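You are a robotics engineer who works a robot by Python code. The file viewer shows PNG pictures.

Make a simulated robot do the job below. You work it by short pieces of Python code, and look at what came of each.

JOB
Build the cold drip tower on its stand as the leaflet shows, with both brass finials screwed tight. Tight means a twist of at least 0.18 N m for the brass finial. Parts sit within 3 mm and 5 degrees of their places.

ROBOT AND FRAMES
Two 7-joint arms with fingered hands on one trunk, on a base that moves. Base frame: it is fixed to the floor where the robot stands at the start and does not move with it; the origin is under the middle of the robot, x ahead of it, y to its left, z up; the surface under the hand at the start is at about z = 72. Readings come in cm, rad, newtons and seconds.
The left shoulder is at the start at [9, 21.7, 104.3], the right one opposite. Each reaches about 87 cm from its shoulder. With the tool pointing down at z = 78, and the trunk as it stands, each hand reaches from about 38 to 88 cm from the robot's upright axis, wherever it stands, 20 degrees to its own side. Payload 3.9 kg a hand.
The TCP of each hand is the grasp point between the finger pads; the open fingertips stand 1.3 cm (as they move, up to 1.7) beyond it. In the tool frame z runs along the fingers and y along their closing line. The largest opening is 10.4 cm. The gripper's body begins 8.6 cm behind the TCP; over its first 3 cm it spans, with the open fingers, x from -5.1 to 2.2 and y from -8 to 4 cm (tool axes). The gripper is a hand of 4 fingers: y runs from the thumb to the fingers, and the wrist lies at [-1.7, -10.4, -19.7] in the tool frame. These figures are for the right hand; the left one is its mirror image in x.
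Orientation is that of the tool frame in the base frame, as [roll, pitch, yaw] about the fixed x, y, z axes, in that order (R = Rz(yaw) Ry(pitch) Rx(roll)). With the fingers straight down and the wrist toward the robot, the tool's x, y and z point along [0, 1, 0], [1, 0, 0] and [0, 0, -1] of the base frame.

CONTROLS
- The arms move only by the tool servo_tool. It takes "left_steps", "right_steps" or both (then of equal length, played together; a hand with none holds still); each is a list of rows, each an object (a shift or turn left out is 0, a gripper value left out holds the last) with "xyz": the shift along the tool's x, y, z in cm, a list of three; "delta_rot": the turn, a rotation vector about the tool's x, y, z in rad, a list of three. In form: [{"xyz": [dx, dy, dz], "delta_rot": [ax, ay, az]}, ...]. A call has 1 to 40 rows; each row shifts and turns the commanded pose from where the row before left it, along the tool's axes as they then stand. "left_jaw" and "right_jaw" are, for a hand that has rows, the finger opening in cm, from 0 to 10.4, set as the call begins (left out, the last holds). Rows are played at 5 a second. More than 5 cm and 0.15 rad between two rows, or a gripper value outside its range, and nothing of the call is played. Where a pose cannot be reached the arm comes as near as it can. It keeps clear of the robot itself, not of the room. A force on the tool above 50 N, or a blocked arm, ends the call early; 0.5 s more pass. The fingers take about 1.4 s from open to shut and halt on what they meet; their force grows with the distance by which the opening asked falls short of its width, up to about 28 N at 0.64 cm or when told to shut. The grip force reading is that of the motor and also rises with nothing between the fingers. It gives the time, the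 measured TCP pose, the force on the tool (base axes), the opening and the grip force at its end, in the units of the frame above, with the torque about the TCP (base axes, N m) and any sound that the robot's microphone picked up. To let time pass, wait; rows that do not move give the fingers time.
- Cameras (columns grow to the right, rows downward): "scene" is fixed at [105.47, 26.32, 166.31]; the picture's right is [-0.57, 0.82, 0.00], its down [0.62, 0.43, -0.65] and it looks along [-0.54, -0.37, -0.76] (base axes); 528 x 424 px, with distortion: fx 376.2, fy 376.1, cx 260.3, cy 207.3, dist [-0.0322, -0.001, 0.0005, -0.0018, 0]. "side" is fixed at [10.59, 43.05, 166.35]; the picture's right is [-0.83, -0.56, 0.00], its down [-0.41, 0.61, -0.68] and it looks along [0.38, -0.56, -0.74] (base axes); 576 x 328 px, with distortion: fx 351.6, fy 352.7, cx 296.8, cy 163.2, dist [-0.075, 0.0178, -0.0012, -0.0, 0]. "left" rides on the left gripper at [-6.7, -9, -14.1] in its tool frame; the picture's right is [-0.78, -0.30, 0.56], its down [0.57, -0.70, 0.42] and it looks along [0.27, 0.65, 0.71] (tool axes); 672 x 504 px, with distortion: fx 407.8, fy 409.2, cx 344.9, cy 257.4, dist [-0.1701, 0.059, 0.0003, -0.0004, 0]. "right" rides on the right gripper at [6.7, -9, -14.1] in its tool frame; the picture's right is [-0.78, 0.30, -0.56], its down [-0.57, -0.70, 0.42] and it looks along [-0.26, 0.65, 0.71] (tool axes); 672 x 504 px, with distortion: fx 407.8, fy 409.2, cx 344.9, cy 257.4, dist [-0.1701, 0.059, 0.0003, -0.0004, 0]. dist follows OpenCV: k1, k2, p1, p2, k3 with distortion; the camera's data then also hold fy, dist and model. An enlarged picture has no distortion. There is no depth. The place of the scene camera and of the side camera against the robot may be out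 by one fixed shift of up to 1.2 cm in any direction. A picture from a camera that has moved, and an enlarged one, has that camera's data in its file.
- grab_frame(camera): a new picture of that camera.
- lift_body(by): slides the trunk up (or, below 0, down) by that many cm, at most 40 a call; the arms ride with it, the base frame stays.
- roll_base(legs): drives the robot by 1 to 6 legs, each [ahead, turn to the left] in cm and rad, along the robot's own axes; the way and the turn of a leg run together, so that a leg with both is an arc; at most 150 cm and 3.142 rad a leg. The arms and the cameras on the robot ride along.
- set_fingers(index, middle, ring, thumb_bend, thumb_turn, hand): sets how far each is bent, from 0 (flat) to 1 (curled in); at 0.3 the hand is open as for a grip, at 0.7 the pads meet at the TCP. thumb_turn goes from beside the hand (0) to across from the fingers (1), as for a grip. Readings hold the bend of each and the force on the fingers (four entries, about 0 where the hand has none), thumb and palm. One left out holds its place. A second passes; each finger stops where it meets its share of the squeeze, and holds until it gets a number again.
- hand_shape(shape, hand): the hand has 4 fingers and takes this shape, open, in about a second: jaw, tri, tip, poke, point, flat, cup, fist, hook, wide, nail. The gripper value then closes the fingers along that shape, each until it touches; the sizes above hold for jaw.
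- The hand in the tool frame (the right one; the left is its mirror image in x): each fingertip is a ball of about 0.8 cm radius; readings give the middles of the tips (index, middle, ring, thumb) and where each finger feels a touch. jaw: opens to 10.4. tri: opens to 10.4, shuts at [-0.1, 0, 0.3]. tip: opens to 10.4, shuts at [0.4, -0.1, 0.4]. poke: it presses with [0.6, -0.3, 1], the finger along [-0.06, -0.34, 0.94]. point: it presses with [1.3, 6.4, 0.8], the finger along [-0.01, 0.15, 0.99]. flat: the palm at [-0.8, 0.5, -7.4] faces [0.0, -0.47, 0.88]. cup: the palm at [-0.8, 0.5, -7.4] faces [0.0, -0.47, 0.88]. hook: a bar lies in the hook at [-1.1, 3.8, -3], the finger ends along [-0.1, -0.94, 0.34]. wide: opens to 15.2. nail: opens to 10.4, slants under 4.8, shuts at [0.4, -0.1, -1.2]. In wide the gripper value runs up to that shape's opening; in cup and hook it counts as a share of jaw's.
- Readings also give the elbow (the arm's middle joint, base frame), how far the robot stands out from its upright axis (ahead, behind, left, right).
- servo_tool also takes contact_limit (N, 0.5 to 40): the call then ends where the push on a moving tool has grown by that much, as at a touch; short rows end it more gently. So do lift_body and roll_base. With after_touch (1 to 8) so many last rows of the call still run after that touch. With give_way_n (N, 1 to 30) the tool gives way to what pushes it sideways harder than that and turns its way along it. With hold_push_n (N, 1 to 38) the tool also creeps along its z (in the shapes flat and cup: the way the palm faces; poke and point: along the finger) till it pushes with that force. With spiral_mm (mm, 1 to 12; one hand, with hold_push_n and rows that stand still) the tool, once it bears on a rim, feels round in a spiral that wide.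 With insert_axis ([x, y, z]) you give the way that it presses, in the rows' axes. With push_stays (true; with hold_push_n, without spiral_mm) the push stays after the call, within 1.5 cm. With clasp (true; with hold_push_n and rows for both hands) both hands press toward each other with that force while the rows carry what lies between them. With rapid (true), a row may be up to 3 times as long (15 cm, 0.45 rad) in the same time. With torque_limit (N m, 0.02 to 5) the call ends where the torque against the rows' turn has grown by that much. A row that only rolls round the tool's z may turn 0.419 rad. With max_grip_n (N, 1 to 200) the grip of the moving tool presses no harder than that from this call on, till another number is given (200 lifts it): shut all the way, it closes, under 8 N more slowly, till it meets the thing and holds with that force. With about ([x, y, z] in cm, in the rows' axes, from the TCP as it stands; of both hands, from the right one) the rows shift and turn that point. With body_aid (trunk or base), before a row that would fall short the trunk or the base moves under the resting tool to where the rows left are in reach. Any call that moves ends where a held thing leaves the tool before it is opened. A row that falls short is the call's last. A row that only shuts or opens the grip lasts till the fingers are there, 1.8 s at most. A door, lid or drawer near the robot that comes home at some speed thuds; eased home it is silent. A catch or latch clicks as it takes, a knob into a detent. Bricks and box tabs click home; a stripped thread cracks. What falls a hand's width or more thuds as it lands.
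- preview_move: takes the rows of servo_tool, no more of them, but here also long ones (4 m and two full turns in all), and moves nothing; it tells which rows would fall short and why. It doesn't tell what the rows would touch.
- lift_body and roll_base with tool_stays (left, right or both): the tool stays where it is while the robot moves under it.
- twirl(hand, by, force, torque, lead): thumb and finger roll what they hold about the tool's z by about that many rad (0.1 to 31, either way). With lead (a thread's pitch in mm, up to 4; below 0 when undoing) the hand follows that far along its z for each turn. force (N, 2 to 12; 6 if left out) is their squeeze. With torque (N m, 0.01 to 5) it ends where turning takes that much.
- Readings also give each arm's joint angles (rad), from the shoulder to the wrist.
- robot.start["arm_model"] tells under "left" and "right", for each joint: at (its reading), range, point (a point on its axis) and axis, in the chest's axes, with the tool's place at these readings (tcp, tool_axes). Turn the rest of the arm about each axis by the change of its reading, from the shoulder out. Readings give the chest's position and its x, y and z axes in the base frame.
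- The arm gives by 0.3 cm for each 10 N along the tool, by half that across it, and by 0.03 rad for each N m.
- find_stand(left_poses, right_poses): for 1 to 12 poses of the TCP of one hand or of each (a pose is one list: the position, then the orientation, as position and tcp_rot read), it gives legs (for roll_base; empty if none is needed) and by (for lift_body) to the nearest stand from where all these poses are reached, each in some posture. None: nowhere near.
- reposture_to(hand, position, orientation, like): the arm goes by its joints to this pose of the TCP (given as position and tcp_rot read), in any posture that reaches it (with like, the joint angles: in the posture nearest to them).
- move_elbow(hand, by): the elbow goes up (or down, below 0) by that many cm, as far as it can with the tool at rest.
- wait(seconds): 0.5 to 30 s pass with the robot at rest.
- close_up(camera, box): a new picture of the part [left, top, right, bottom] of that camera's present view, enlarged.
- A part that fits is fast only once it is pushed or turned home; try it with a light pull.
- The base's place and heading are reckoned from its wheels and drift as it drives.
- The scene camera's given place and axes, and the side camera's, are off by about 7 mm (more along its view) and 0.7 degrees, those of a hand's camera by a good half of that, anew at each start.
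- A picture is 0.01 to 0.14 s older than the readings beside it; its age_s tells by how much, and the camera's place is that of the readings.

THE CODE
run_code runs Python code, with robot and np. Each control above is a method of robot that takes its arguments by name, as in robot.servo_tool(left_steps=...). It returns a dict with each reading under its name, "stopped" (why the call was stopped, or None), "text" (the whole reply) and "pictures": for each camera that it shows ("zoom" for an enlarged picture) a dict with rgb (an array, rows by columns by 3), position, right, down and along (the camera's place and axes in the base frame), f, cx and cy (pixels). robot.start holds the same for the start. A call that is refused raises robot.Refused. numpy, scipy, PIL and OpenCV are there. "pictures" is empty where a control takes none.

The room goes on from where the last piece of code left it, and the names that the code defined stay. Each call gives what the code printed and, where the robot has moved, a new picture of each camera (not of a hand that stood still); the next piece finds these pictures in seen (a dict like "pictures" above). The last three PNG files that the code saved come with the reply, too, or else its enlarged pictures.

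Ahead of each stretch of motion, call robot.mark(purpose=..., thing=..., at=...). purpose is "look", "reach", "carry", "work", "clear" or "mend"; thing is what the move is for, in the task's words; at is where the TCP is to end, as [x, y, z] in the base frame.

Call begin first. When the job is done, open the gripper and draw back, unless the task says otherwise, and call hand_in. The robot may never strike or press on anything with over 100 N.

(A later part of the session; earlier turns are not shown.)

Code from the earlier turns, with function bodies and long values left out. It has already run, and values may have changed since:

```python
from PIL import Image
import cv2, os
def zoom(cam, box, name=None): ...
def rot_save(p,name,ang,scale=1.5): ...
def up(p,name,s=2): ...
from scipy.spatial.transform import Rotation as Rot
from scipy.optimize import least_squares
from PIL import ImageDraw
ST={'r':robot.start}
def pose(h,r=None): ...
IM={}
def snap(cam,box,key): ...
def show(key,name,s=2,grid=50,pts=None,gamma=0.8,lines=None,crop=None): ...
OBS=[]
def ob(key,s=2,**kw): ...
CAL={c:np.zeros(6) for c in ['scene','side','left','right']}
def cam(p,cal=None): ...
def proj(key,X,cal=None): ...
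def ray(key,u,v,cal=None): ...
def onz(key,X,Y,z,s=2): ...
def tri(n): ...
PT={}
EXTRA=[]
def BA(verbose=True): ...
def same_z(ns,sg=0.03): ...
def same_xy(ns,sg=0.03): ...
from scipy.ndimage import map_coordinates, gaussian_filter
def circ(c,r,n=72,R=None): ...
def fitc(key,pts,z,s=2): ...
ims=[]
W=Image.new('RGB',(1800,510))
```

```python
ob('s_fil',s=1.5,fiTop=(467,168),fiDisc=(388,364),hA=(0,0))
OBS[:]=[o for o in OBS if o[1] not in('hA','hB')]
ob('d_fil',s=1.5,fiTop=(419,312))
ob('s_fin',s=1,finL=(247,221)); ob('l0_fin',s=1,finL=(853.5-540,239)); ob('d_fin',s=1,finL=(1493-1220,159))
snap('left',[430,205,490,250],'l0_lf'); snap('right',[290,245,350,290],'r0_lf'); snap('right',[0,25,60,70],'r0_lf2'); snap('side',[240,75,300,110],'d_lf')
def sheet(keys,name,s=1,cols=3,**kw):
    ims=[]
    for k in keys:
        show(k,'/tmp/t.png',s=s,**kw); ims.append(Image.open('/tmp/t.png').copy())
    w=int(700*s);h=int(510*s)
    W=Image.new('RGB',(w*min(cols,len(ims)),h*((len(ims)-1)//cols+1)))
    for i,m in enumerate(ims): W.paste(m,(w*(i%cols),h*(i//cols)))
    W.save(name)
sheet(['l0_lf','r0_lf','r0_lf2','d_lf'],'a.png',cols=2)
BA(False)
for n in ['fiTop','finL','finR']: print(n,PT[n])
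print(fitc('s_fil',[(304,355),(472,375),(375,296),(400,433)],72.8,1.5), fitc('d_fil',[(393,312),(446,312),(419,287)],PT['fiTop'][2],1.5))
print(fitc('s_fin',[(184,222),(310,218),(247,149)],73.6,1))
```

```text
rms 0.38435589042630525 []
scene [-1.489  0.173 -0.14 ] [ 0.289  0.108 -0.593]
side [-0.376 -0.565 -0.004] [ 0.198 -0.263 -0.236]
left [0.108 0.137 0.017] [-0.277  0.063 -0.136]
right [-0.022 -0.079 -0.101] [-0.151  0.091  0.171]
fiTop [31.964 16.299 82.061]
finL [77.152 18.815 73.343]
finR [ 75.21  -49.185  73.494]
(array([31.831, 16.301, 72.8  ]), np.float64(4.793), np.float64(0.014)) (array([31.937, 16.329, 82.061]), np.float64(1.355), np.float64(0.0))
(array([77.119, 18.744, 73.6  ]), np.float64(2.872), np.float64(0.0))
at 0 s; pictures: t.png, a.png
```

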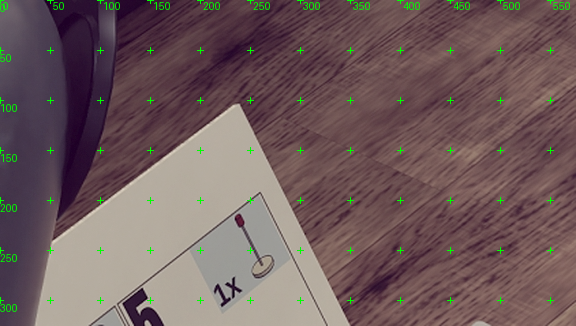

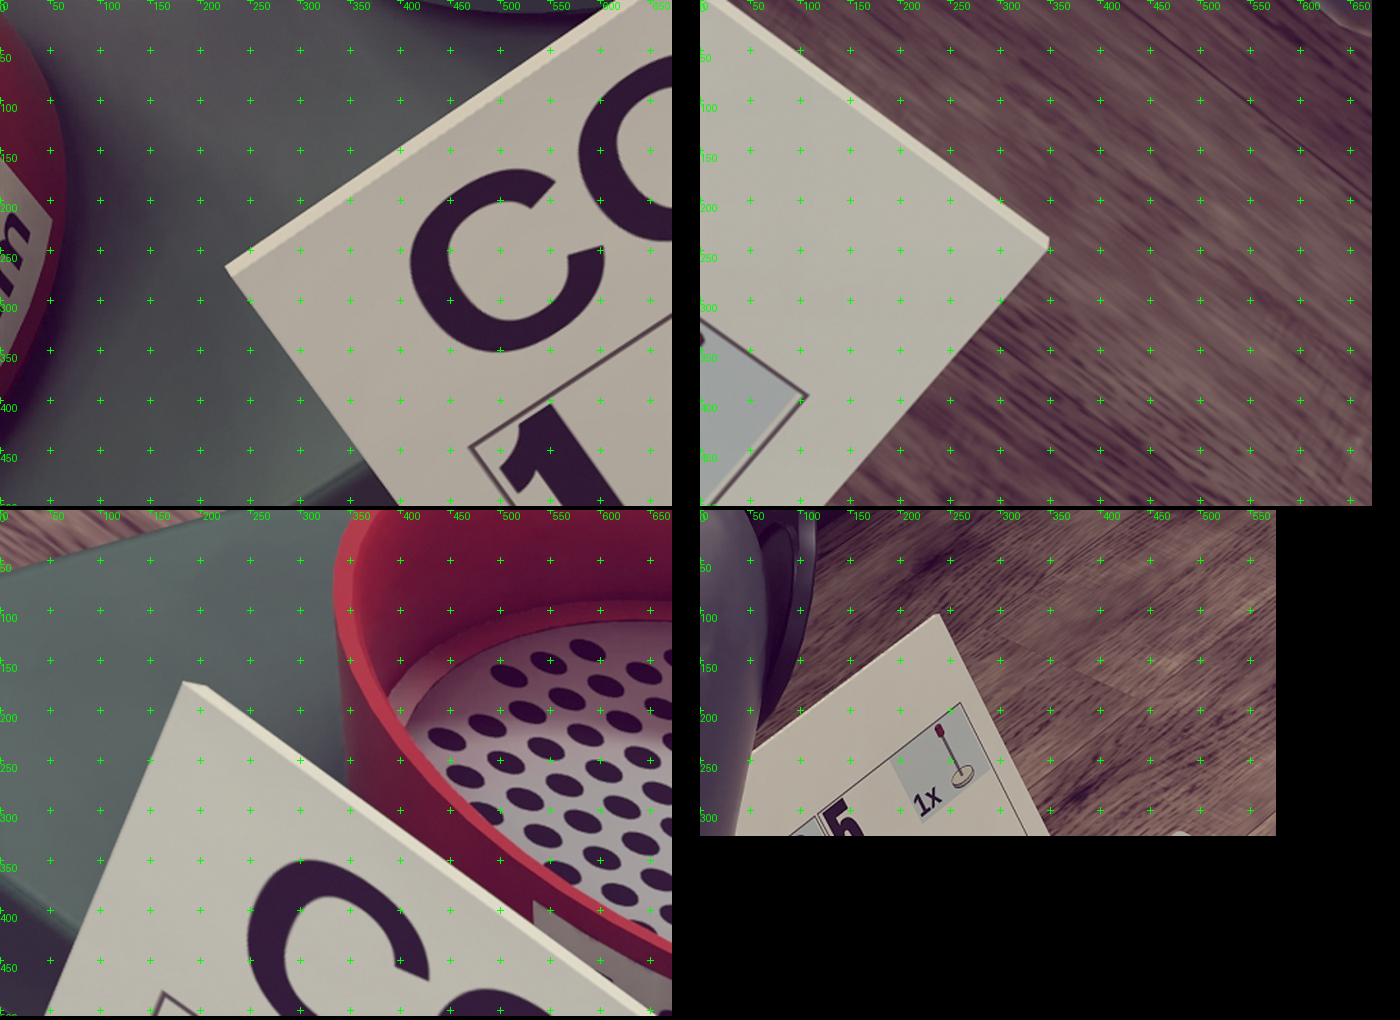

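```python
ob('l0_lf',s=1,lfTL=(225,267),lfIL=(469,447)); ob('r0_lf2',s=1,lfIL=(163,992-510),lfTL=(206,685-510))
ob('r0_lf',s=1,lfTR=(1050-700,238),lfIR=(807-700,395)); ob('d_lf',s=1,lfTR=(238,103),lfIR=(260,192))
ob('s_shelf',lfTR=(448,171))
BA(False)
for n in ['lfTL','lfTR','lfBR','studL','studR','footL','shC','tbR','tbL','vbNLb']: print(n,PT[n])
def Rdown(yaw):  # yaw: heading of tool y in base, rad
    return Rot.from_euler('xyz',[np.pi,0,np.pi/2+yaw]).as_matrix()
def P6(p,R): return [float(v) for v in np.r_[p,Rot.from_matrix(R).as_euler('xyz')]]
D=np.radians
def fs(h,*ps):
    r=robot.find_stand(**{h+'_poses':[P6(p,Rdown(D(y))) for p,y in ps]}); return r['text']
for nm,h,p,y in [('car','left',(64.1,18.5,83),0),('ring','left',(44.1,-24,85),0),('fun','left',(51.1,11.4,74.5),0),('shelf','right',(67.6,-40.25,73.5),90),
  ('shelfUp','right',(44.1,-24,110),0),('shelfDn','right',(44.1,-24,91),0),('ch','left',(40.2,-1.3,80),0),('ch','right',(40.2,-1.3,80),0),('fil','left',(31.9,16.3,81.3),0),('tb','left',(30.8,-2.85,73.5),0),('tb','right',(30.8,-2.85,73.5),0),
  ('finL','left',(77.1,18.8,73.5),0),('finR','right',(75.2,-49.2,73.5),-20),('valve','right',(47.1,-45.5,76),0),('lid','left',(44.1,-24,125),0)]:
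    print(nm,h,fs(h,(p,y)))
```

```text
rms 0.4105919711110268 []
scene [-1.402  0.039 -0.141] [ 0.195  0.097 -0.591]
side [-0.495 -0.619  0.028] [ 0.149 -0.251 -0.259]
left [ 0.086  0.171 -0.008] [-0.275  0.009 -0.117]
right [-0.008 -0.075 -0.056] [-0.116  0.042  0.283]
lfTL [76.449 10.533 98.445]
lfTR [ 75.544 -31.354  98.597]
lfBR [ 60.482 -30.992  72.914]
studL [ 44.628 -15.34  107.355]
studR [ 43.918 -32.23  107.345]
footL [ 44.635 -15.344  74.376]
shC [ 67.784 -40.113  73.315]
tbR [ 30.577 -11.129  73.282]
tbL [31.553  5.738 73.29 ]
vbNLb [ 45.506 -42.781  72.43 ]
car left legs: []
by: 0.0
ring left legs: []
by: 0.0
fun left legs: []
by: 0.0
shelf right legs: [[0.0, -0.464], [16.77, 0.0], [0.0, 0.464]]
by: 0.0
shelfUp right legs: []
by: 0.0
shelfDn right legs: []
by: 0.0
ch left legs: []
by: 0.0
ch right legs: []
by: 0.0
fil left legs: [[-7.5, 0.0]]
by: 0.0
tb left legs: []
by: -10.0
tb right legs: []
by: 0.0
finL left legs: [[7.5, 0.0]]
by: 0.0
finR right legs: [[15.0, 0.0]]
by: 0.0
valve right legs: []
by: 0.0
lid left legs: []
by: 30.0
at 0 s; pictures: scene, side
```

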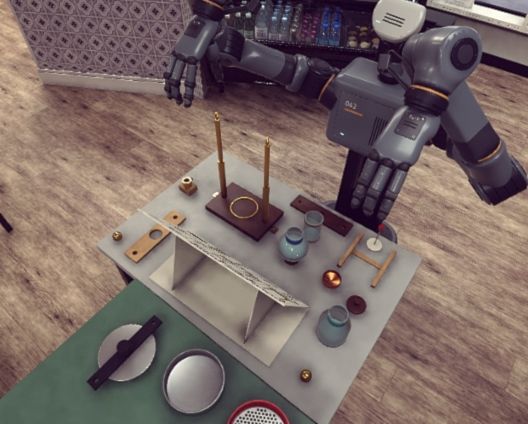

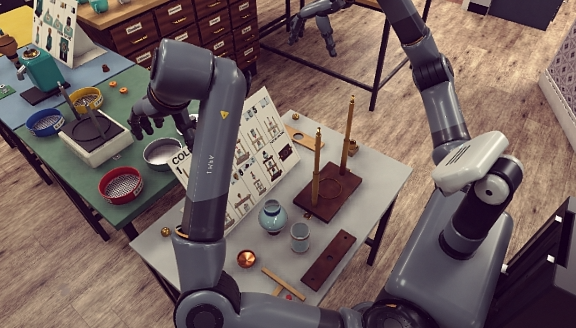

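```python
AM=robot.start['arm_model']
def rodr(a,t):
    K=np.array([[0,-a[2],a[1]],[a[2],0,-a[0]],[-a[1],a[0],0]]); return np.eye(3)+np.sin(t)*K+(1-np.cos(t))*K@K
MD={h:dict(at=np.array(AM[h]['at']),rg=np.array(AM[h]['range']),pt=np.array(AM[h]['point']),ax=np.array([np.array(a)/np.linalg.norm(a) for a in AM[h]['axis']]),tcp=np.array(AM[h]['tcp']),R=np.array(AM[h]['tool_axes']).T) for h in AM}
def fk(h,q):
    m=MD[h];R=np.eye(3);t=np.zeros(3);P=[];A=[]
    for i in range(7):
        P.append(R@m['pt'][i]+t);A.append(R@m['ax'][i])
        Ri=rodr(m['ax'][i],q[i]-m['at'][i]); t=t+R@(m['pt'][i]-Ri@m['pt'][i]); R=R@Ri
    return R@m['tcp']+t,R@m['R'],np.array(P),np.array(A)
def ik(h,p,R,q0,it=60,mg=0.03):
    q=np.array(q0,float);rg=MD[h]['rg']
    for k in range(it):
        pp,RR,P,A=fk(h,q); e=np.r_[p-pp,30*Rot.from_matrix(R@RR.T).as_rotvec()]
        if np.linalg.norm(e)<0.02: break
        J=np.r_[np.cross(A,pp-P).T,30*A.T]
        free=np.ones(7,bool)
        for _ in range(3):
            Jf=J*free; dq=Jf.T@np.linalg.solve(Jf@Jf.T+1.0*np.eye(6),e)
            bad=((q<=rg[:,0]+mg+1e-6)&(dq<0))|((q>=rg[:,1]-mg-1e-6)&(dq>0))
            if not(bad&free).any(): break
            free&=~bad
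        dq*=min(1,0.4/(np.abs(dq).max()+1e-9)); q=np.clip(q+dq,rg[:,0]+mg,rg[:,1]-mg)
    return q,np.linalg.norm(e)
rng=np.random.default_rng(0)
def sols(h,p,R,chest,n=10):
    out=[]
    for k in range(n):
        rg=MD[h]['rg']; q0=MD[h]['at']+(0 if k==0 else rng.normal(0,.6,7)); q0=np.clip(q0,rg[:,0]+.05,rg[:,1]-.05)
        q,e=ik(h,np.array(p)-chest,R,q0)
        if e<0.05: out.append(q)
    return out
for h in MD:
    m=MD[h]; P=m['pt']; print(h,np.linalg.norm(P[3]-P[1]),np.linalg.norm(P[5]-P[3]),m['R'].T@(P[5]-m['tcp']),m['R'].T@(P[6]-m['tcp']),m['R'].T@m['ax'][6])
import time;t=time.time()
def scan(nm,h,p,yaws,dzs=(-20,-10,0,10,20),dx=0):
    print(nm,h,'dx',dx)
    for dz in dzs:
        print('  dz',dz,[y for y in yaws if sols(h,p,Rdown(D(y)),np.array([dx,0,102.2+dz]),4)])
scan('finR','right',(75.2,-49.2,73.5),[-60,-45,-30,-15,0,15],(-20,-10,0))
scan('finL','left',(77.1,18.8,73.5),[-30,-15,0,15,30],(-20,-10,0))
scan('shelf','right',(67.6,-40.2,73.5),[90,60,30],(-20,-10,0))
scan('shelf','right',(67.6,-40.2,73.5),[90,60,30],(-20,-10,0),dx=8)
scan('fil','left',(31.9,16.3,81.3),range(-180,180,30),(-10,0,10,20))
scan('tb','right',(30.8,-2.85,73.5),[0,180],(-10,0,10,20))
print(time.time()-t)
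```

```text
left 29.068047750063982 35.246640974708505 [  1.679 -10.448 -19.651] [  1.679  -7.138 -15.261] [-0.    -0.602 -0.799]
right 29.069552800137807 34.241146300905285 [ -1.678 -10.443 -19.654] [ -1.679  -7.135 -15.263] [0.    0.602 0.799]
finR right dx 0
  dz -20 [-60, -45, -30]
  dz -10 [-60, -45, -30]
  dz 0 [-60, -45, -30]
finL left dx 0
  dz -20 [-30, -15, 0, 15, 30]
  dz -10 [-30, -15, 0, 15, 30]
  dz 0 [-30, -15, 0, 15, 30]
shelf right dx 0
  dz -20 []
  dz -10 []
  dz 0 [60]
shelf right dx 8
  dz -20 []
  dz -10 []
  dz 0 []
fil left dx 0
  dz -10 [-180, -150, -120, 150]
  dz 0 [-180, -150]
  dz 10 [-180, -150, -120, 30, 90]
  dz 20 [-180, -150, -120, -90, -60, -30, 0, 30, 60, 120]
tb right dx 0
  dz -10 [180]
  dz 0 [0, 180]
  dz 10 [0, 180]
  dz 20 [0, 180]
11.773386001586914
at 0 s; pictures: none, as the robot has not moved
```

```python
def fs2(h,p,y,dx=0,dy=0):
    r=robot.find_stand(**{h+'_poses':[P6(np.array(p)-[dx,dy,0],Rdown(D(y)))]}); return r['legs'],r['by']
for dx in (4,6,8,10,12):
    for dz in (-15,-8,0,8):
        S=sols('right',(66.0,-40.2,73.5),Rdown(D(90)),np.array([dx,0,102.2+dz]),14)
        print(dx,dz,len(S),np.round(S[0],2) if S else '')
    print('  fs',fs2('right',(66.0,-40.2,73.5),90,dx))
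for dx in (0,8):
  for nm,h,p,y in [('shelfUp','right',(44.1,-24,110),0),('shelfDn','right',(44.1,-24,91),0),('ch','left',(40.2,-1.3,80),0),('ch','left',(40.2,-1.3,80),-30),('ch','right',(40.2,-1.3,80),30),('fil','left',(31.9,16.3,81.3),-30),('fil','left',(31.9,16.3,81.3),-60),('tb','right',(30.8,-2.85,73.5),0),
  ('finL','left',(77.1,18.8,73.5),-15),('finR','right',(75.2,-49.2,73.5),-30),('valve','right',(47.1,-45.5,76),0),('lid','left',(44.1,-24,125),-20)]:
    print(dx,nm,h,y,fs2(h,p,y,dx))
```

```text
4 -15 0 
4 -8 0 
4 0 1 [ 1.04  0.86 -0.77  0.28 -1.3   1.68  1.11]
4 8 0 
  fs ([[15.0, 0.0]], 0.0)
6 -15 0 
6 -8 0 
6 0 0 
6 8 6 [ 0.97  0.86 -1.23  0.3  -0.84  1.52  1.01]
  fs ([[0.0, -0.785], [10.61, 0.0], [0.0, 0.785]], 0.0)
8 -15 0 
8 -8 0 
8 0 1 [ 1.07  1.21 -1.43  0.81 -0.66  1.43  1.18]
8 8 0 
  fs ([[0.0, -0.785], [10.61, 0.0], [0.0, 0.785]], 0.0)
10 -15 0 
10 -8 0 
10 0 0 
10 8 0 
  fs ([[7.5, 0.0]], 0.0)
12 -15 1 [ 1.98  1.44 -2.5   1.19 -0.22  1.41  1.15]
12 -8 0 
12 0 0 
12 8 1 [1.58 0.38 2.54 1.26 1.5  1.57 0.27]
  fs ([[7.5, 0.0]], 0.0)
0 shelfUp right 0 ([], 0.0)
0 shelfDn right 0 ([], 0.0)
0 ch left 0 ([], 0.0)
0 ch left -30 ([], 0.0)
0 ch right 30 ([], 0.0)
0 fil left -30 ([[-7.5, 0.0]], 0.0)
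0 fil left -60 ([], 0.0)
0 tb right 0 ([], 0.0)
0 finL left -15 ([[7.5, 0.0]], -10.0)
0 finR right -30 ([[15.0, 0.0]], 0.0)
0 valve right 0 ([], 0.0)
0 lid left -20 ([[0.0, -1.571], [7.5, 0.0], [0.0, 1.571]], 10.0)
8 shelfUp right 0 ([], 0.0)
8 shelfDn right 0 ([], -10.0)
8 ch left 0 ([], 0.0)
8 ch left -30 ([], -10.0)
8 ch right 30 ([], 0.0)
8 fil left -30 ([], 20.0)
8 fil left -60 ([[-7.5, 0.0]], 0.0)
8 tb right 0 ([[-7.5, 0.0]], 0.0)
8 finL left -15 ([], 0.0)
8 finR right -30 ([[7.5, 0.0]], 0.0)
8 valve right 0 ([], 0.0)
8 lid left -20 ([], 20.0)
at 0 s; pictures: scene, side
```

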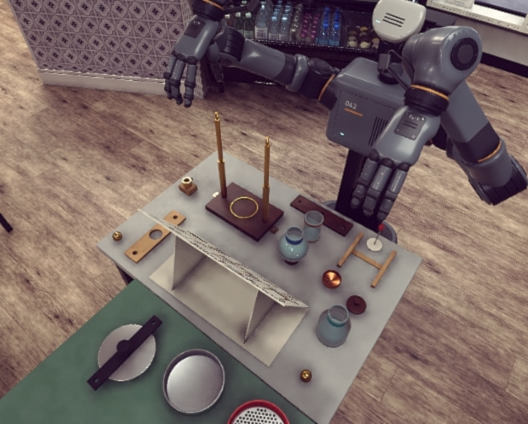

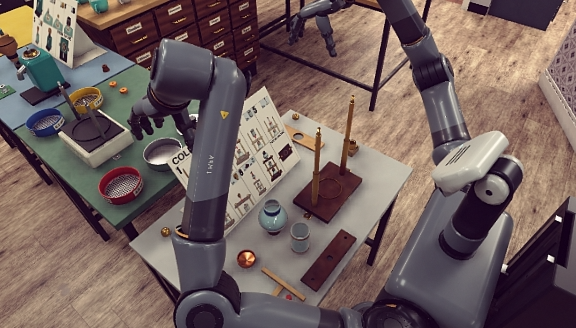

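```python
def allsols(h,p,R,chest,n=40):
    rg=MD[h]['rg'];out=[]
    for k in range(n):
        q0=rng.uniform(rg[:,0]+.1,rg[:,1]-.1); q0[0]=rng.uniform(0.3,2.2); q0[1]=rng.uniform(0.2,1.6); q0[2]=rng.uniform(-1.5,0.3)
        q,e=ik(h,np.array(p)-chest,R,q0,80)
        if e<0.05: out.append(np.r_[q,fk(h,q)[2][3]+chest])
    return np.array(sorted(out,key=lambda a:(a[5]>0,a[9])))
def lst(nm,h,p,y,dx=0,dz=0,m=6):
    S=allsols(h,p,Rdown(D(y)),np.array([dx,0,102.2+dz])); print(nm,h,y,dx,dz,len(S))
    for sg in(-1,1):
        T=[s for s in S if s[5]*sg>0]
        for i in sorted({int(round(x)) for x in np.linspace(0,len(T)-1,3)}) if T else []: print('    ',np.round(T[i][:7],2),np.round(T[i][7:]))
lst('shelf','right',(66,-40.2,73.5),90,10,0)
lst('shelfUp','right',(44.1,-24,110),-2,10,10)
lst('shelfUp','right',(44.1,-24,110),-2,0,10)
lst('shelfDn','right',(44.1,-24,91),-2,0,0)
lst('tb','right',(30.8,-2.85,73.5),-3,0,0)
lst('ring','left',(44.1,-24,85),0)
lst('ring','left',(44.1,-24,85),-25)
lst('car','left',(64.1,18.5,83),0)
lst('fil','left',(31.9,16.3,81.3),-60)
```

```text
shelf right 90 10 0 30
     [ 0.58  0.69  0.15  1.26  1.27 -1.97 -1.44] [ 35. -39.  86.]
     [ 0.6   1.04 -0.3   1.27  1.74 -1.67 -1.42] [ 33. -45.  92.]
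     [ 1.58  1.26 -2.03  1.14  2.8  -1.23 -1.84] [ 38. -43. 110.]
     [ 0.62  0.68  0.33  0.88 -2.16  1.97  1.29] [ 36. -39.  87.]
     [ 0.81  1.21 -0.93  0.89 -0.98  1.5   1.28] [ 34. -46.  97.]
     [1.75 0.45 2.53 1.27 1.35 1.61 0.36] [ 47. -26. 109.]
shelfUp right -2 10 10 4
     [ 0.34  1.3   0.56  2.4  -1.63  1.96 -2.33] [ 25. -50. 108.]
     [ 2.94  2.36 -2.24  2.48 -1.59  1.69 -2.4 ] [ 17. -50. 113.]
     [ 2.77  2.32 -2.09  2.48 -1.54  1.62 -2.4 ] [ 15. -50. 115.]
shelfUp right -2 0 10 14
     [ 0.02  1.84  0.53  2.48  1.6  -1.35  1.09] [ 10. -50. 121.]
     [ 0.02  1.84  0.53  2.48  1.6  -1.35  1.09] [ 10. -50. 121.]
     [-1.04  1.89  1.52  2.45  1.57 -1.28  1.08] [  8. -49. 123.]
     [ 0.59  1.38  0.13  2.15 -1.77  1.76 -2.41] [ 18. -50. 111.]
     [ 1.74  1.94 -1.27  2.21 -1.47  1.28 -2.4 ] [ 10. -49. 124.]
     [ 0.49  2.34 -0.17  2.16 -1.11  0.94 -2.53] [  5. -43. 132.]
shelfDn right -2 0 0 9
     [-0.19  1.88  0.46  2.23 -1.63  1.12 -2.29] [ 10. -50. 112.]
     [ 2.1   1.96 -1.9   2.33 -1.71  1.1  -2.28] [  9. -49. 113.]
     [ 0.24  2.53 -0.19  2.28 -1.15  0.55 -2.44] [  6. -39. 126.]
tb right -3 0 0 20
     [-0.1   0.3  -1.18  2.47 -0.61 -1.85  0.96] [  5. -28.  74.]
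     [-0.64 -0.11 -1.13  2.39 -0.96 -1.47  0.49] [ -9. -15.  78.]
     [-1.12 -0.36 -1.25  2.35 -1.13 -1.12  0.24] [-14.  -6.  88.]
     [ 1.3   0.78 -1.44  2.48 -2.42  1.76 -1.16] [ 35. -34. 100.]
     [ 1.49  0.76 -1.57  2.46 -2.33  1.66 -1.03] [ 36. -32. 105.]
     [ 1.83  0.66 -1.79  2.44 -2.19  1.45 -0.82] [ 36. -27. 113.]
ring left 0 0 0 24
     [ 0.93 -0.37 -0.93  1.48 -0.04 -1.97  1.23] [27.  6. 86.]
     [ 0.93 -0.37 -0.93  1.48 -0.04 -1.97  1.23] [27.  6. 86.]
     [ 1.72  0.13 -1.4   1.69  1.03 -1.63  1.92] [ 37.  13. 106.]
     [ 1.29 -0.1  -0.83  1.42 -2.76  1.9  -1.89] [34. 11. 95.]
     [ 1.71  0.09 -1.22  1.35 -2.15  1.62 -1.58] [ 36.  12. 107.]
     [ 2.87 -0.15 -2.36  1.42 -0.4   0.62 -1.88] [ 16.   0. 124.]
ring left -25 0 0 28
     [ 0.77 -0.37 -0.86  1.6  -0.05 -1.79  0.74] [25.  7. 84.]
     [ 1.15 -0.   -1.07  1.73  0.49 -1.71  1.17] [34. 14. 91.]
     [ 2.42  0.23 -1.95  1.84  1.42 -0.68  1.84] [ 28.  11. 124.]
     [ 1.47  0.17 -1.05  1.5  -2.3   1.49 -2.06] [ 37.  16. 101.]
     [ 1.97  0.28 -1.53  1.46 -1.8   1.09 -1.85] [ 35.  15. 115.]
     [ 2.93 -0.11 -2.45  1.7   0.37  0.21 -2.97] [ 15.   1. 126.]
car left 0 0 0 27
     [ 0.61  0.2  -0.15  1.78  0.13 -1.7   0.34] [27. 25. 81.]
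     [ 0.93  1.07 -0.89  1.92  0.85 -1.29  1.02] [28. 43. 97.]
     [ 2.24  1.01 -2.54  1.94  1.14 -0.46  1.6 ] [ 28.  35. 122.]
     [ 0.7  -0.28  0.54  1.82  2.83  1.66  2.75] [27. 13. 82.]
     [ 1.16  1.17 -1.    1.6  -2.01  1.14 -2.39] [ 28.  43. 103.]
     [ 1.67  1.23 -1.69  1.59 -1.76  0.86 -2.28] [ 29.  42. 112.]
fil left -60 0 0 6
     [-0.13  0.49  0.26  2.48 -1.96  1.81  2.61] [ 6. 37. 77.]
     [-0.2   0.91  0.22  2.47 -1.74  1.46  2.74] [ 5. 46. 85.]
     [-0.79  1.72  0.6   2.43 -1.29  0.72  2.67] [  5.  51. 108.]
at 0 s; pictures: none, as the robot has not moved
```

```python
def best(h,p,y,dx,dz,q0,n=8):
    out=[]
    for k in range(n):
        q,e=ik(h,np.array(p)-[dx,0,102.2+dz],Rdown(D(y)),np.clip(np.array(q0)+rng.normal(0,.25,7)*(k>0),MD[h]['rg'][:,0]+.05,MD[h]['rg'][:,1]-.05),100)
        out.append((round(e,2),q))
    out.sort(key=lambda a:a[0]); return out[0]
for dx in (0,3):
  for X in (65,66.5):
    for dz in (-15,-8,0,8):
        e,q=best('right',(X,-40.15,73.5),90,dx,dz,[.8,1.0,-.6,.8,2.,-1.6,-1.5]); print(dx,X,dz,e,np.round(q,2))
for dz in(-8,0,8,15):
    e,q=best('right',(75.2,-49.2,73.5),-30,0,dz,[.8,1.0,-.6,.8,1.,-1.2,.5]); print('finR',dz,e,np.round(q,2))
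    e,q=best('left',(77.1,18.8,73.5),0,0,dz,[.8,1.0,-.6,.8,1.,-1.2,.5]); print('finL',dz,e,np.round(q,2))
```

```text
0 65 -15 0.21 [ 1.4   0.82 -0.55  0.36  1.59 -1.9  -1.64]
0 65 -8 0.14 [ 1.29  0.78 -0.55  0.36  1.59 -1.81 -1.7 ]
0 65 0 1.06 [ 1.29  0.66 -0.58  0.12  1.55 -1.71 -1.89]
0 65 8 2.85 [ 0.91  0.79 -0.53  0.69  1.62 -1.6  -1.69]
0 66.5 -15 1.86 [ 1.26  0.9  -0.48  0.66  1.63 -1.91 -1.48]
0 66.5 -8 1.73 [ 1.14  0.87 -0.5   0.68  1.64 -1.81 -1.54]
0 66.5 0 2.41 [ 1.02  0.84 -0.52  0.71  1.64 -1.69 -1.6 ]
0 66.5 8 4.16 [ 1.22  0.59 -0.6   0.06  1.55 -1.61 -1.97]
3 65 -15 0.0 [ 1.16  1.07 -0.62  0.89  1.9  -1.82 -1.41]
3 65 -8 0.0 [ 1.05  1.05 -0.65  0.9   1.89 -1.72 -1.48]
3 65 0 0.0 [ 0.98  0.96 -0.68  0.8   1.85 -1.63 -1.6 ]
3 65 8 0.11 [ 1.04  0.7  -0.54  0.36  1.59 -1.61 -1.86]
3 66.5 -15 0.0 [ 1.21  0.95 -0.5   0.72  1.7  -1.9  -1.47]
3 66.5 -8 0.0 [ 1.14  0.96 -0.68  0.73  1.84 -1.75 -1.55]
3 66.5 0 0.0 [ 1.1   0.85 -0.7   0.56  1.79 -1.67 -1.7 ]
3 66.5 8 1.58 [ 1.2   0.61 -0.57  0.06  1.55 -1.61 -1.99]
finR -8 0.0 [ 1.01  0.91 -0.68  0.91  0.8  -1.13  0.68]
finL -8 0.0 [ 1.15  0.73 -0.95  1.22  0.88 -1.13  0.73]
finR 0 0.0 [ 0.94  0.84 -0.72  0.81  0.76 -0.98  0.7 ]
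finL 0 0.0 [ 1.    0.6  -0.84  1.12  0.7  -1.05  0.68]
finR 8 0.0 [ 0.97  0.67 -0.78  0.49  0.78 -0.76  0.64]
finL 8 0.0 [ 0.92  0.45 -0.79  0.93  0.58 -0.91  0.63]
finR 15 3.84 [ 1.07  0.59 -1.78  0.29  1.75 -0.48  0.64]
finL 15 0.0 [ 0.99  0.39 -1.1   0.66  0.76 -0.65  0.69]
at 0 s; pictures: none, as the robot has not moved
```

```python
def ok(h,p,y,dx,dz):
    r=robot.find_stand(**{h+'_poses':[P6(np.array(p)-[dx,0,dz],Rdown(D(y)))]}); return (not r['legs']) and r['by']==0
for dx in (3,5):
  for nm,h,p,y in [('tb','right',(30.8,-2.85,73.5),-3),('tb','left',(30.8,-2.85,73.5),-3),('tb','left',(30.8,-2.85,73.5),177),('fil','left',(31.9,16.3,81.3),0),('fil','left',(31.9,16.3,81.3),-30),('shUp','right',(44.1,-24,110),-2),('shDn','right',(44.1,-24,91),-2),('lid','left',(44.1,-24,122),-15)]:
    print(dx,nm,h,y,[dz for dz in (-10,0,10,20,25,30,35) if ok(h,p,y,dx,dz)])
```

```text
3 tb right -3 [10, 20, 25, 30, 35]
3 tb left -3 [10, 20, 25, 30, 35]
3 tb left 177 [-10, 0, 10, 20]
3 fil left 0 [20, 25, 30, 35]
3 fil left -30 [20, 25, 30, 35]
3 shUp right -2 [-10, 0, 10, 20, 25, 30, 35]
3 shDn right -2 [-10, 0, 10, 20, 25, 30, 35]
3 lid left -15 [20, 25, 30, 35]
5 tb right -3 [20, 25, 30, 35]
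5 tb left -3 [20, 25, 30, 35]
5 tb left 177 [-10, 0, 10, 20]
5 fil left 0 [20, 25, 30, 35]
5 fil left -30 [20, 25, 30, 35]
5 shUp right -2 [-10, 0, 10, 20, 25, 30, 35]
5 shDn right -2 [-10, 0, 10, 20, 25, 30, 35]
5 lid left -15 [20, 25, 30, 35]
at 0 s; pictures: scene, side
```

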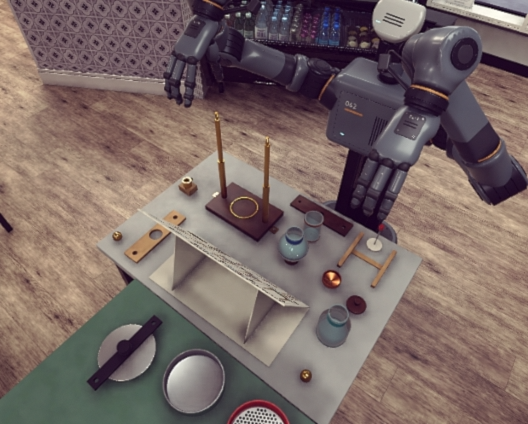

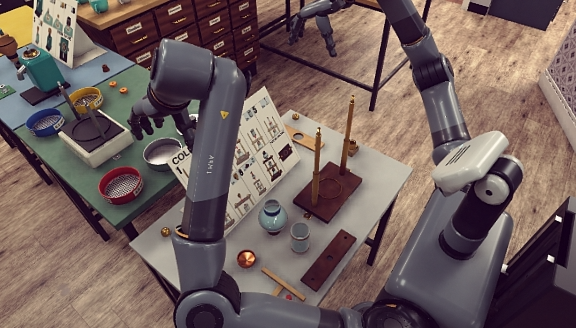

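```python
from scipy.spatial.transform import Slerp
def upd(r,h=None):
    ST['r']={**ST['r'],**{k:v for k,v in r.items() if k not in('pictures',)}}
    s=ST['r']
    for hh in ([h] if h else ['left','right']):
        print(hh,'t',s['time_s'],'p',s[hh+'_position'],'rpy',s[hh+'_tcp_rot'],'F',s[hh+'_ft_force'],'T',s[hh+'_torque'],'open',s[hh+'_opening'],'gf',s[hh+'_grasp_force'],'ff',s[hh+'_finger forces'],'q',np.round(s[hh+'_joint angles'],2).tolist(),'chest',s['chest position'])
    if r.get('stopped'): print('STOPPED:',r['stopped'])
    known=set(robot.start.keys())
    ex={k:v for k,v in r.items() if k not in known}
    if ex: print('extra',ex)
    return r
def path(h,wps,v=3.5,w=0.13,blend=4.,acc=1.0,start=None,n=None):
    """poses along a corner-rounded path; wps = [(p,R or None)]"""
    p0,R0=start or pose(h); P=[p0];Rs=[R0]
    for p,R in wps: P.append(np.array(p,float)); Rs.append(Rs[-1] if R is None else R)
    L=[max(np.linalg.norm(P[i+1]-P[i]),Rot.from_matrix(Rs[i].T@Rs[i+1]).magnitude()*v/w,1e-4) for i in range(len(P)-1)]
    S=np.r_[0,np.cumsum(L)]; P=np.array(P); sl=Slerp(S,Rot.from_matrix(np.array(Rs)))
    def lin(s): return np.array([np.interp(s,S,P[:,k]) for k in range(3)])
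    def at(s):
        for i in range(1,len(S)-1):
            b=min(blend,L[i-1]/2,L[i]/2)
            if abs(s-S[i])<b:
                t=(s-S[i]+b)/(2*b); return (1-t)**2*lin(S[i]-b)+2*t*(1-t)*P[i]+t*t*lin(S[i]+b)
        return lin(s)
    def prof(N): 
        k=np.arange(N); return np.minimum(np.minimum((k+.7)*acc,(N-k-.3)*acc),v)
    N=1
    while prof(N).sum()<S[-1]: N+=1
    if n: N=n
    d=prof(N); s=np.minimum(np.cumsum(d)*S[-1]/d.sum(),S[-1])
    return [(p0,R0)]+[(at(x),sl(x).as_matrix()) for x in s]
def rows(ps):
    return [{'xyz':[round(float(x),4) for x in a[1].T@(b[0]-a[0])],'delta_rot':[round(float(x),5) for x in Rot.from_matrix(a[1].T@b[1]).as_rotvec()]} for a,b in zip(ps[:-1],ps[1:])]
def prev(h,wps,**kw):
    rw=rows(path(h,wps,**kw)); r=robot.preview_move(**{h+'_steps':rw}); print(len(rw),'rows:',r['text'])
def go(h,wps,jaw=None,still=0,pk={},**kw):
    rw=rows(path(h,wps,**pk))+[{'xyz':[0,0,0]}]*still
    a={h+'_steps':rw}
    if jaw is not None: a[h+'_jaw']=jaw
    return upd(robot.servo_tool(**a,**kw),h)
def hold(h,n=1,jaw=None,**kw):
    a={h+'_steps':[{'xyz':[0,0,0]}]*n}
    if jaw is not None: a[h+'_jaw']=jaw
    return upd(robot.servo_tool(**a,**kw),h)
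robot.mark(purpose='reach',thing='carafe',at=[64.2,18.6,83.0])
upd(robot.roll_base(legs=[[4.5,0]]))
r=upd(robot.lift_body(by=16,tool_stays='both'))
print(r['text'])
```

```text
left t 1.5 p [62.79, 16.48, 120.94] rpy [3.141, -0.001, 1.573] F [-0.7, -0.6, -0.2] T [-0.03, -0.04, -0.02] open 10.36 gf 0.0 ff [0.0, 0.0, 0.0, 0.0, 0.0, 0.0] q [1.64, 0.89, -0.54, 1.55, 1.2, -2.01, 0.81] chest [4.41, -0.03, 102.34]
right t 1.5 p [58.55, -26.36, 121.73] rpy [-3.14, -0.001, 1.575] F [0.1, -0.1, 0.4] T [0.0, -0.02, 0.0] open 10.37 gf 0.1 ff [0.0, 0.0, 0.1, 0.1, 0.0, 0.0] q [1.69, 1.28, -0.62, 1.28, -1.77, 1.89, -2.8] chest [4.41, -0.03, 102.34]
left t 4.5 p [62.92, 16.41, 120.72] rpy [3.141, -0.001, 1.573] F [-0.6, 0.2, 0.0] T [0.01, 0.04, 0.02] open 10.36 gf 0.0 ff [0.1, 0.1, 0.1, 0.0, 0.0, 0.0] q [1.19, 0.99, -0.51, 1.97, 1.1, -1.83, 0.96] chest [4.53, 0.06, 118.18]
right t 4.5 p [58.75, -26.51, 121.71] rpy [-3.14, -0.001, 1.575] F [0.2, 1.3, -0.6] T [-0.02, -0.02, 0.01] open 10.37 gf 0.0 ff [0.0, 0.0, 0.0, 0.0, 0.0, 0.0] q [1.19, 1.51, -0.54, 1.73, -1.66, 1.55, -2.62] chest [4.53, 0.06, 118.18]
time_s: 4.5
left_position: [62.92, 16.41, 120.72]
left_tcp_rot: [3.141, -0.001, 1.573]
left_ft_force: [-0.6, 0.2, 0.0]
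left_torque: [0.01, 0.04, 0.02]
left_opening: 10.36
left_grasp_force: 0.0
left_shape: jaw
left_bend: [0.3, 0.3, 0.3, 0.3, 0.98]
left_finger forces: [0.1, 0.1, 0.1, 0.0, 0.0, 0.0]
left_fingertips: [[-1.18, 5.87, 0.28], [1.12, 6.02, 0.43], [3.51, 5.97, 0.02], [0.06, -6.05, 0.08]]
left_joint angles: [1.19, 0.986, -0.513, 1.969, 1.103, -1.834, 0.96]
left_elbow: [36.22, 40.34, 118.34]
right_position: [58.75, -26.51, 121.71]
right_tcp_rot: [-3.14, -0.001, 1.575]
right_ft_force: [0.2, 1.3, -0.6]
right_torque: [-0.02, -0.02, 0.01]
right_opening: 10.37
right_grasp_force: 0.0
right_shape: jaw
right_bend: [0.3, 0.3, 0.3, 0.3, 0.98]
right_finger forces: [0.0, 0.0, 0.0, 0.0, 0.0, 0.0]
right_fingertips: [[1.14, 5.84, 0.26], [-1.16, 5.99, 0.39], [-3.51, 6.02, 0.0], [-0.03, -6.04, 0.09]]
right_joint angles: [1.187, 1.508, -0.543, 1.726, -1.655, 1.546, -2.623]
right_elbow: [25.23, -47.86, 125.44]
trunk travel left (down, up): [-63.5, 30.5]
robot x, y, heading: [4.51, 0.15, 0.003]
stands out: [66.2, 23.5, 47.9, 54.6]
chest position: [4.53, 0.06, 118.18]
chest axes: [[1.0, 0.0013, -0.0002], [-0.0013, 1.0, 0.0001], [0.0002, -0.0001, 1.0]]
at 4 s; pictures: scene, right, left, side
```

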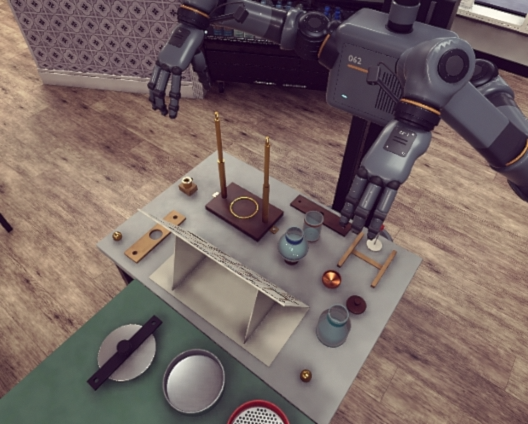

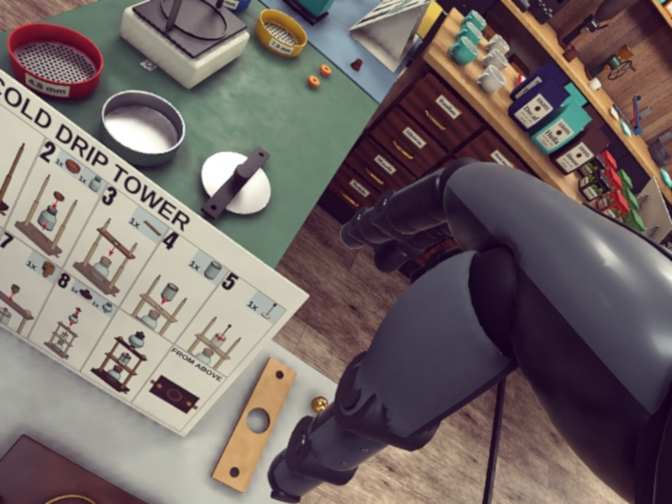

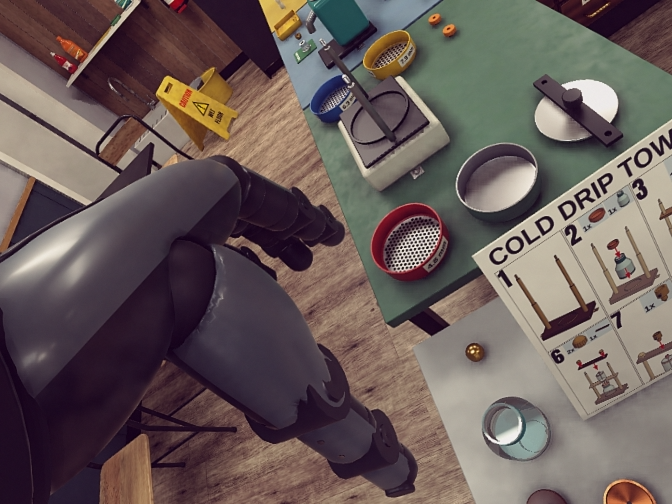

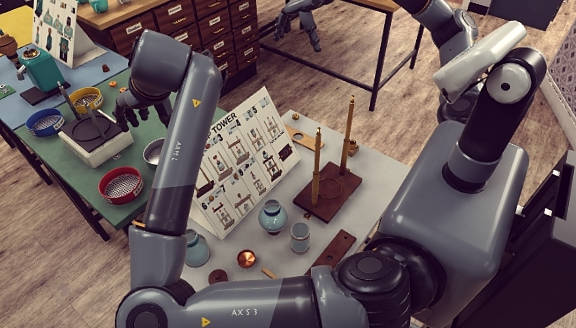

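```python
def rawproj(p,X):
    C,A=cam(p); q=(np.atleast_2d(X)-C)@A; x,y=q[:,0]/q[:,2],q[:,1]/q[:,2]; k1,k2,p1,p2,k3=p['dist']; r2=x*x+y*y
    f=1+k1*r2+k2*r2*r2; xd=x*f+2*p1*x*y+p2*(r2+2*x*x); yd=y*f+p1*(r2+2*y*y)+2*p2*x*y
    return np.c_[p['f']*xd+p['cx'],p['fy']*yd+p['cy']],q[:,2]
RAW={}
def raw(c):
    t=ST['r']['time_s']
    if c not in RAW or RAW[c][0]!=t:
        r=robot.grab_frame(camera=c); p=dict(r['pictures'][c]); p['cam']=c; RAW[c]=(t,p)
    return RAW[c][1]
def look(c,X,size,key):
    p=raw(c); uv,d=rawproj(p,X); H,W=p['rgb'].shape[:2]; hh=max(size/2*p['f']/d[0],H/16); hw=hh*W/H; u,v=uv[0]
    box=[max(0,u-hw),max(0,v-hh),min(W,u+hw),min(H,v+hh)]
    if box[2]-box[0]<8 or box[3]-box[1]<8: print('out of view',key,uv); return None
    return snap(c,box,key)
def edges(key,P3,T3,rng_px=8,sig=1.2,sign=0):
    p=IM[key]
    g=gaussian_filter(p['rgb'].astype(float),(sig,sig,0))
    uv=proj(key,P3); t=proj(key,P3+1e-3*T3)-uv; t/=np.linalg.norm(t,axis=1)[:,None]; n=np.c_[t[:,1],-t[:,0]]
    s=np.arange(-rng_px,rng_px+.01,.5); Q=uv[:,None]+s[None,:,None]*n[:,None]
    V=np.stack([map_coordinates(g[...,c],[Q[...,1],Q[...,0]],order=1,mode='nearest') for c in range(3)],-1)
    dV=np.gradient(V,axis=1); G=np.linalg.norm(dV,axis=2)
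    if sign: G=G*(dV.sum(2)*sign>0)
    i=np.argmax(G*np.exp(-(s/rng_px)**2*.7),1).clip(1,len(s)-2); k=np.arange(len(i))
    a,b,c=G[k,i-1],G[k,i],G[k,i+1]; off=np.clip(.5*(a-c)/(a-2*b+c-1e-9),-1,1)
    E=uv+(s[i]+.5*off)[:,None]*n
    H,W=g.shape[:2]; okk=(b>0.8)&(E[:,0]>2)&(E[:,1]>2)&(E[:,0]<W-3)&(E[:,1]<H-3)
    return E,n,okk
MARK={}
def rim(key,c,dia,name=None,arc=None,rs=(10,5,3),freeR=True,R=None,sign=0):
    """fit a level circle at height c[2]; returns centre, diameter, share of inliers"""
    c=np.array(c,float); r=dia/2; t=np.linspace(0,2*np.pi,120,endpoint=False) if arc is None else np.radians(np.linspace(arc[0],arc[1],90))
    R=np.eye(3) if R is None else R
    U=np.c_[np.cos(t),np.sin(t),0*t]@R.T; T=np.c_[-np.sin(t),np.cos(t),0*t]@R.T
    for rp in rs:
        E,n,okk=edges(key,c+r*U,T,rp,sign=sign)
        f=lambda x:(((proj(key,c+R[:,:2]@x[:2]+(r+(x[2] if freeR else 0))*U)-E)*n).sum(1))[okk]
        S=least_squares(f,np.zeros(3),loss='cauchy',f_scale=max(.6,rp/6)); c=c+R[:,:2]@S.x[:2]; r+=S.x[2] if freeR else 0
    inl=(np.abs(S.fun)<1).sum()/len(t)
    MARK.setdefault(key,[]).append(proj(key,c+r*U)[::2])
    if name:
        u,v=proj(key,c)[0]; OBS[:]=[o for o in OBS if not(o[0]==key and o[1]==name)]; OBS.append((key,name,u,v))
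    print(key,name,c,'dia %.3f inl %.2f'%(2*r,inl)); return c,2*r
def sheet(keys,name,s=1,cols=3,grid=0,gamma=.8):
    ims=[]
    for k in keys:
        if k not in IM: continue
        p=IM[k]; im=Image.fromarray((255*(p['rgb']/255.)**gamma).astype(np.uint8)); im=im.resize((int(im.width*s),int(im.height*s)),Image.BICUBIC); d=ImageDraw.Draw(im)
        for M in MARK.get(k,[]):
            for q in M:
                X,Y=(q[0]+.5)*s,(q[1]+.5)*s; d.ellipse([X-1,Y-1,X+1,Y+1],fill=(0,255,0))
        d.text((3,3),k,fill=(255,255,0)); ims.append(im)
    w=int(700*s);h=int(510*s)
    W=Image.new('RGB',(w*min(cols,len(ims)),h*((len(ims)-1)//cols+1)))
    for i,m in enumerate(ims): W.paste(m,(w*(i%cols),h*(i//cols)))
    W.save(name)
for n,dia in [('shC',4.05),('shN',1.55),('shF',1.55)]:
    look('right',PT[n],7,'r1_'+n); rim('r1_'+n,PT[n],dia,n,rs=(25,10,4))
look('left',PT['caTop'],10,'l1_car'); rim('l1_car',PT['caTop'],4.85,'caTop',rs=(20,8,4))
look('left',PT['finL'],5,'l1_fin'); look('left',PT['lfIL'],5,'l1_lf'); 
for k,n in [('l1_fin','finL'),('l1_lf','lfIL')]: MARK[k]=[proj(k,PT[n])]
sheet(['r1_shC','r1_shN','r1_shF','l1_car','l1_fin','l1_lf'],'a.png')
print(proj('l1_fin',PT['finL']),proj('l1_lf',PT['lfIL']),PT['shC'],PT['shN'],PT['shF'],PT['caTop'])
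```

```text
r1_shC shC [ 67.663 -40.006  73.315] dia 4.061 inl 0.99
r1_shN shN [ 59.231 -39.852  73.319] dia 1.538 inl 1.00
r1_shF shF [ 76.118 -40.163  73.319] dia 1.538 inl 1.00
l1_car caTop [64.029 18.785 83.572] dia 4.783 inl 0.96
[[329.998 246.176]] [[328.777 252.878]] [ 67.784 -40.113  73.315] [ 59.345 -39.993  73.319] [ 76.247 -40.256  73.319] [63.845 18.626 83.572]
at 4 s; pictures: none, as the robot has not moved
```

View /workdir/runs/start0/a.png

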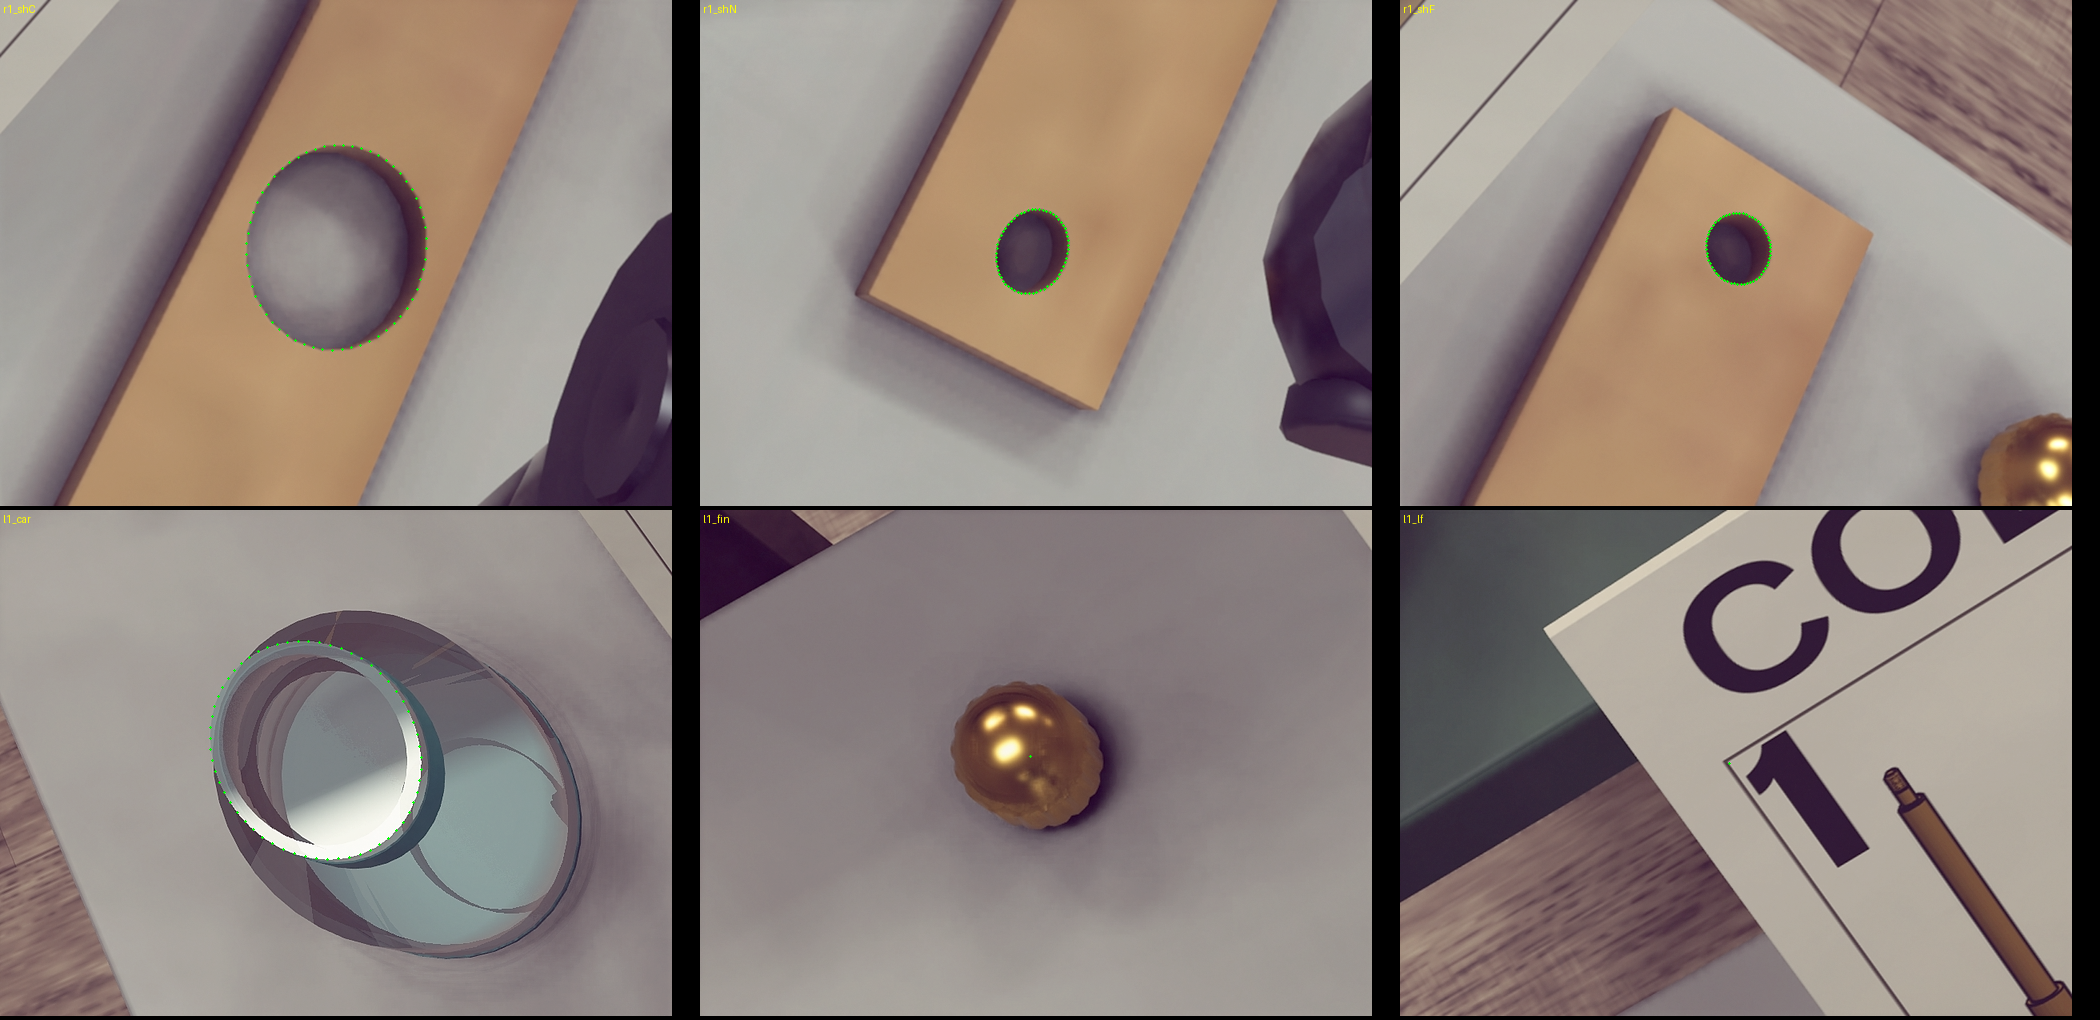

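```python
def chest(): return np.array(ST['r']['chest position'])
def qnow(h): return np.array(ST['r'][h+'_joint angles'])
for p,y in [((62,-48,104),90),((60,-50,104),70),((58,-52,108),45),((58,-52,100),45),((58,-55,100),0)]:
    S=allsols('right',p,Rdown(D(y)),chest(),50); S=[s for s in S if s[5]<0 and s[4]>0]
    if not S: print(p,y,'none'); continue
    s=min(S,key=lambda s:np.linalg.norm(s[:4]-qnow('right')[:4])); 
    T=np.array([fk('right',qnow('right')*(1-t)+s[:7]*t)[0]+chest() for t in np.linspace(0,1,11)])
    a,b=T[0],T[-1]; dev=np.linalg.norm(np.cross(T-a,(b-a)/np.linalg.norm(b-a)),axis=1).max()
    print(p,y,np.round(s,2),'dev',round(dev,1)); print(np.round(T[1:-1:2]).tolist())
```

```text
(62, -48, 104) 90 [  1.09   1.2   -0.61   0.85   1.94  -1.9   -1.55  31.61 -44.52 119.14] dev 43.3
[[61.0, -18.0, 128.0], [66.0, -20.0, 151.0], [75.0, -47.0, 156.0], [78.0, -65.0, 131.0], [69.0, -56.0, 107.0]]
(60, -50, 104) 70 [  0.9    1.46  -0.64   1.13   2.14  -1.6   -1.27  25.02 -48.49 120.5 ] dev 40.4
[[59.0, -18.0, 127.0], [63.0, -19.0, 147.0], [73.0, -43.0, 154.0], [77.0, -63.0, 131.0], [67.0, -58.0, 107.0]]
(58, -52, 108) 45 [  0.8    1.75  -0.67   1.39   2.26  -1.29  -0.89  18.38 -49.87 125.27] dev 37.6
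[[58.0, -19.0, 126.0], [61.0, -18.0, 145.0], [70.0, -39.0, 153.0], [74.0, -61.0, 135.0], [65.0, -59.0, 112.0]]
(58, -52, 100) 45 [  0.89   1.75  -0.99   1.42   2.35  -1.09  -1.02  18.76 -49.88 124.98] dev 34.4
[[58.0, -19.0, 125.0], [61.0, -17.0, 141.0], [72.0, -37.0, 148.0], [77.0, -58.0, 129.0], [66.0, -59.0, 105.0]]
(58, -55, 100) 0 [  0.7    1.96  -0.96   1.78   1.84  -0.63   0.09  14.12 -49.49 128.29] dev 23.9
[[57.0, -20.0, 123.0], [59.0, -15.0, 134.0], [68.0, -27.0, 141.0], [74.0, -46.0, 129.0], [66.0, -56.0, 108.0]]
at 4 s; pictures: none, as the robot has not moved
```

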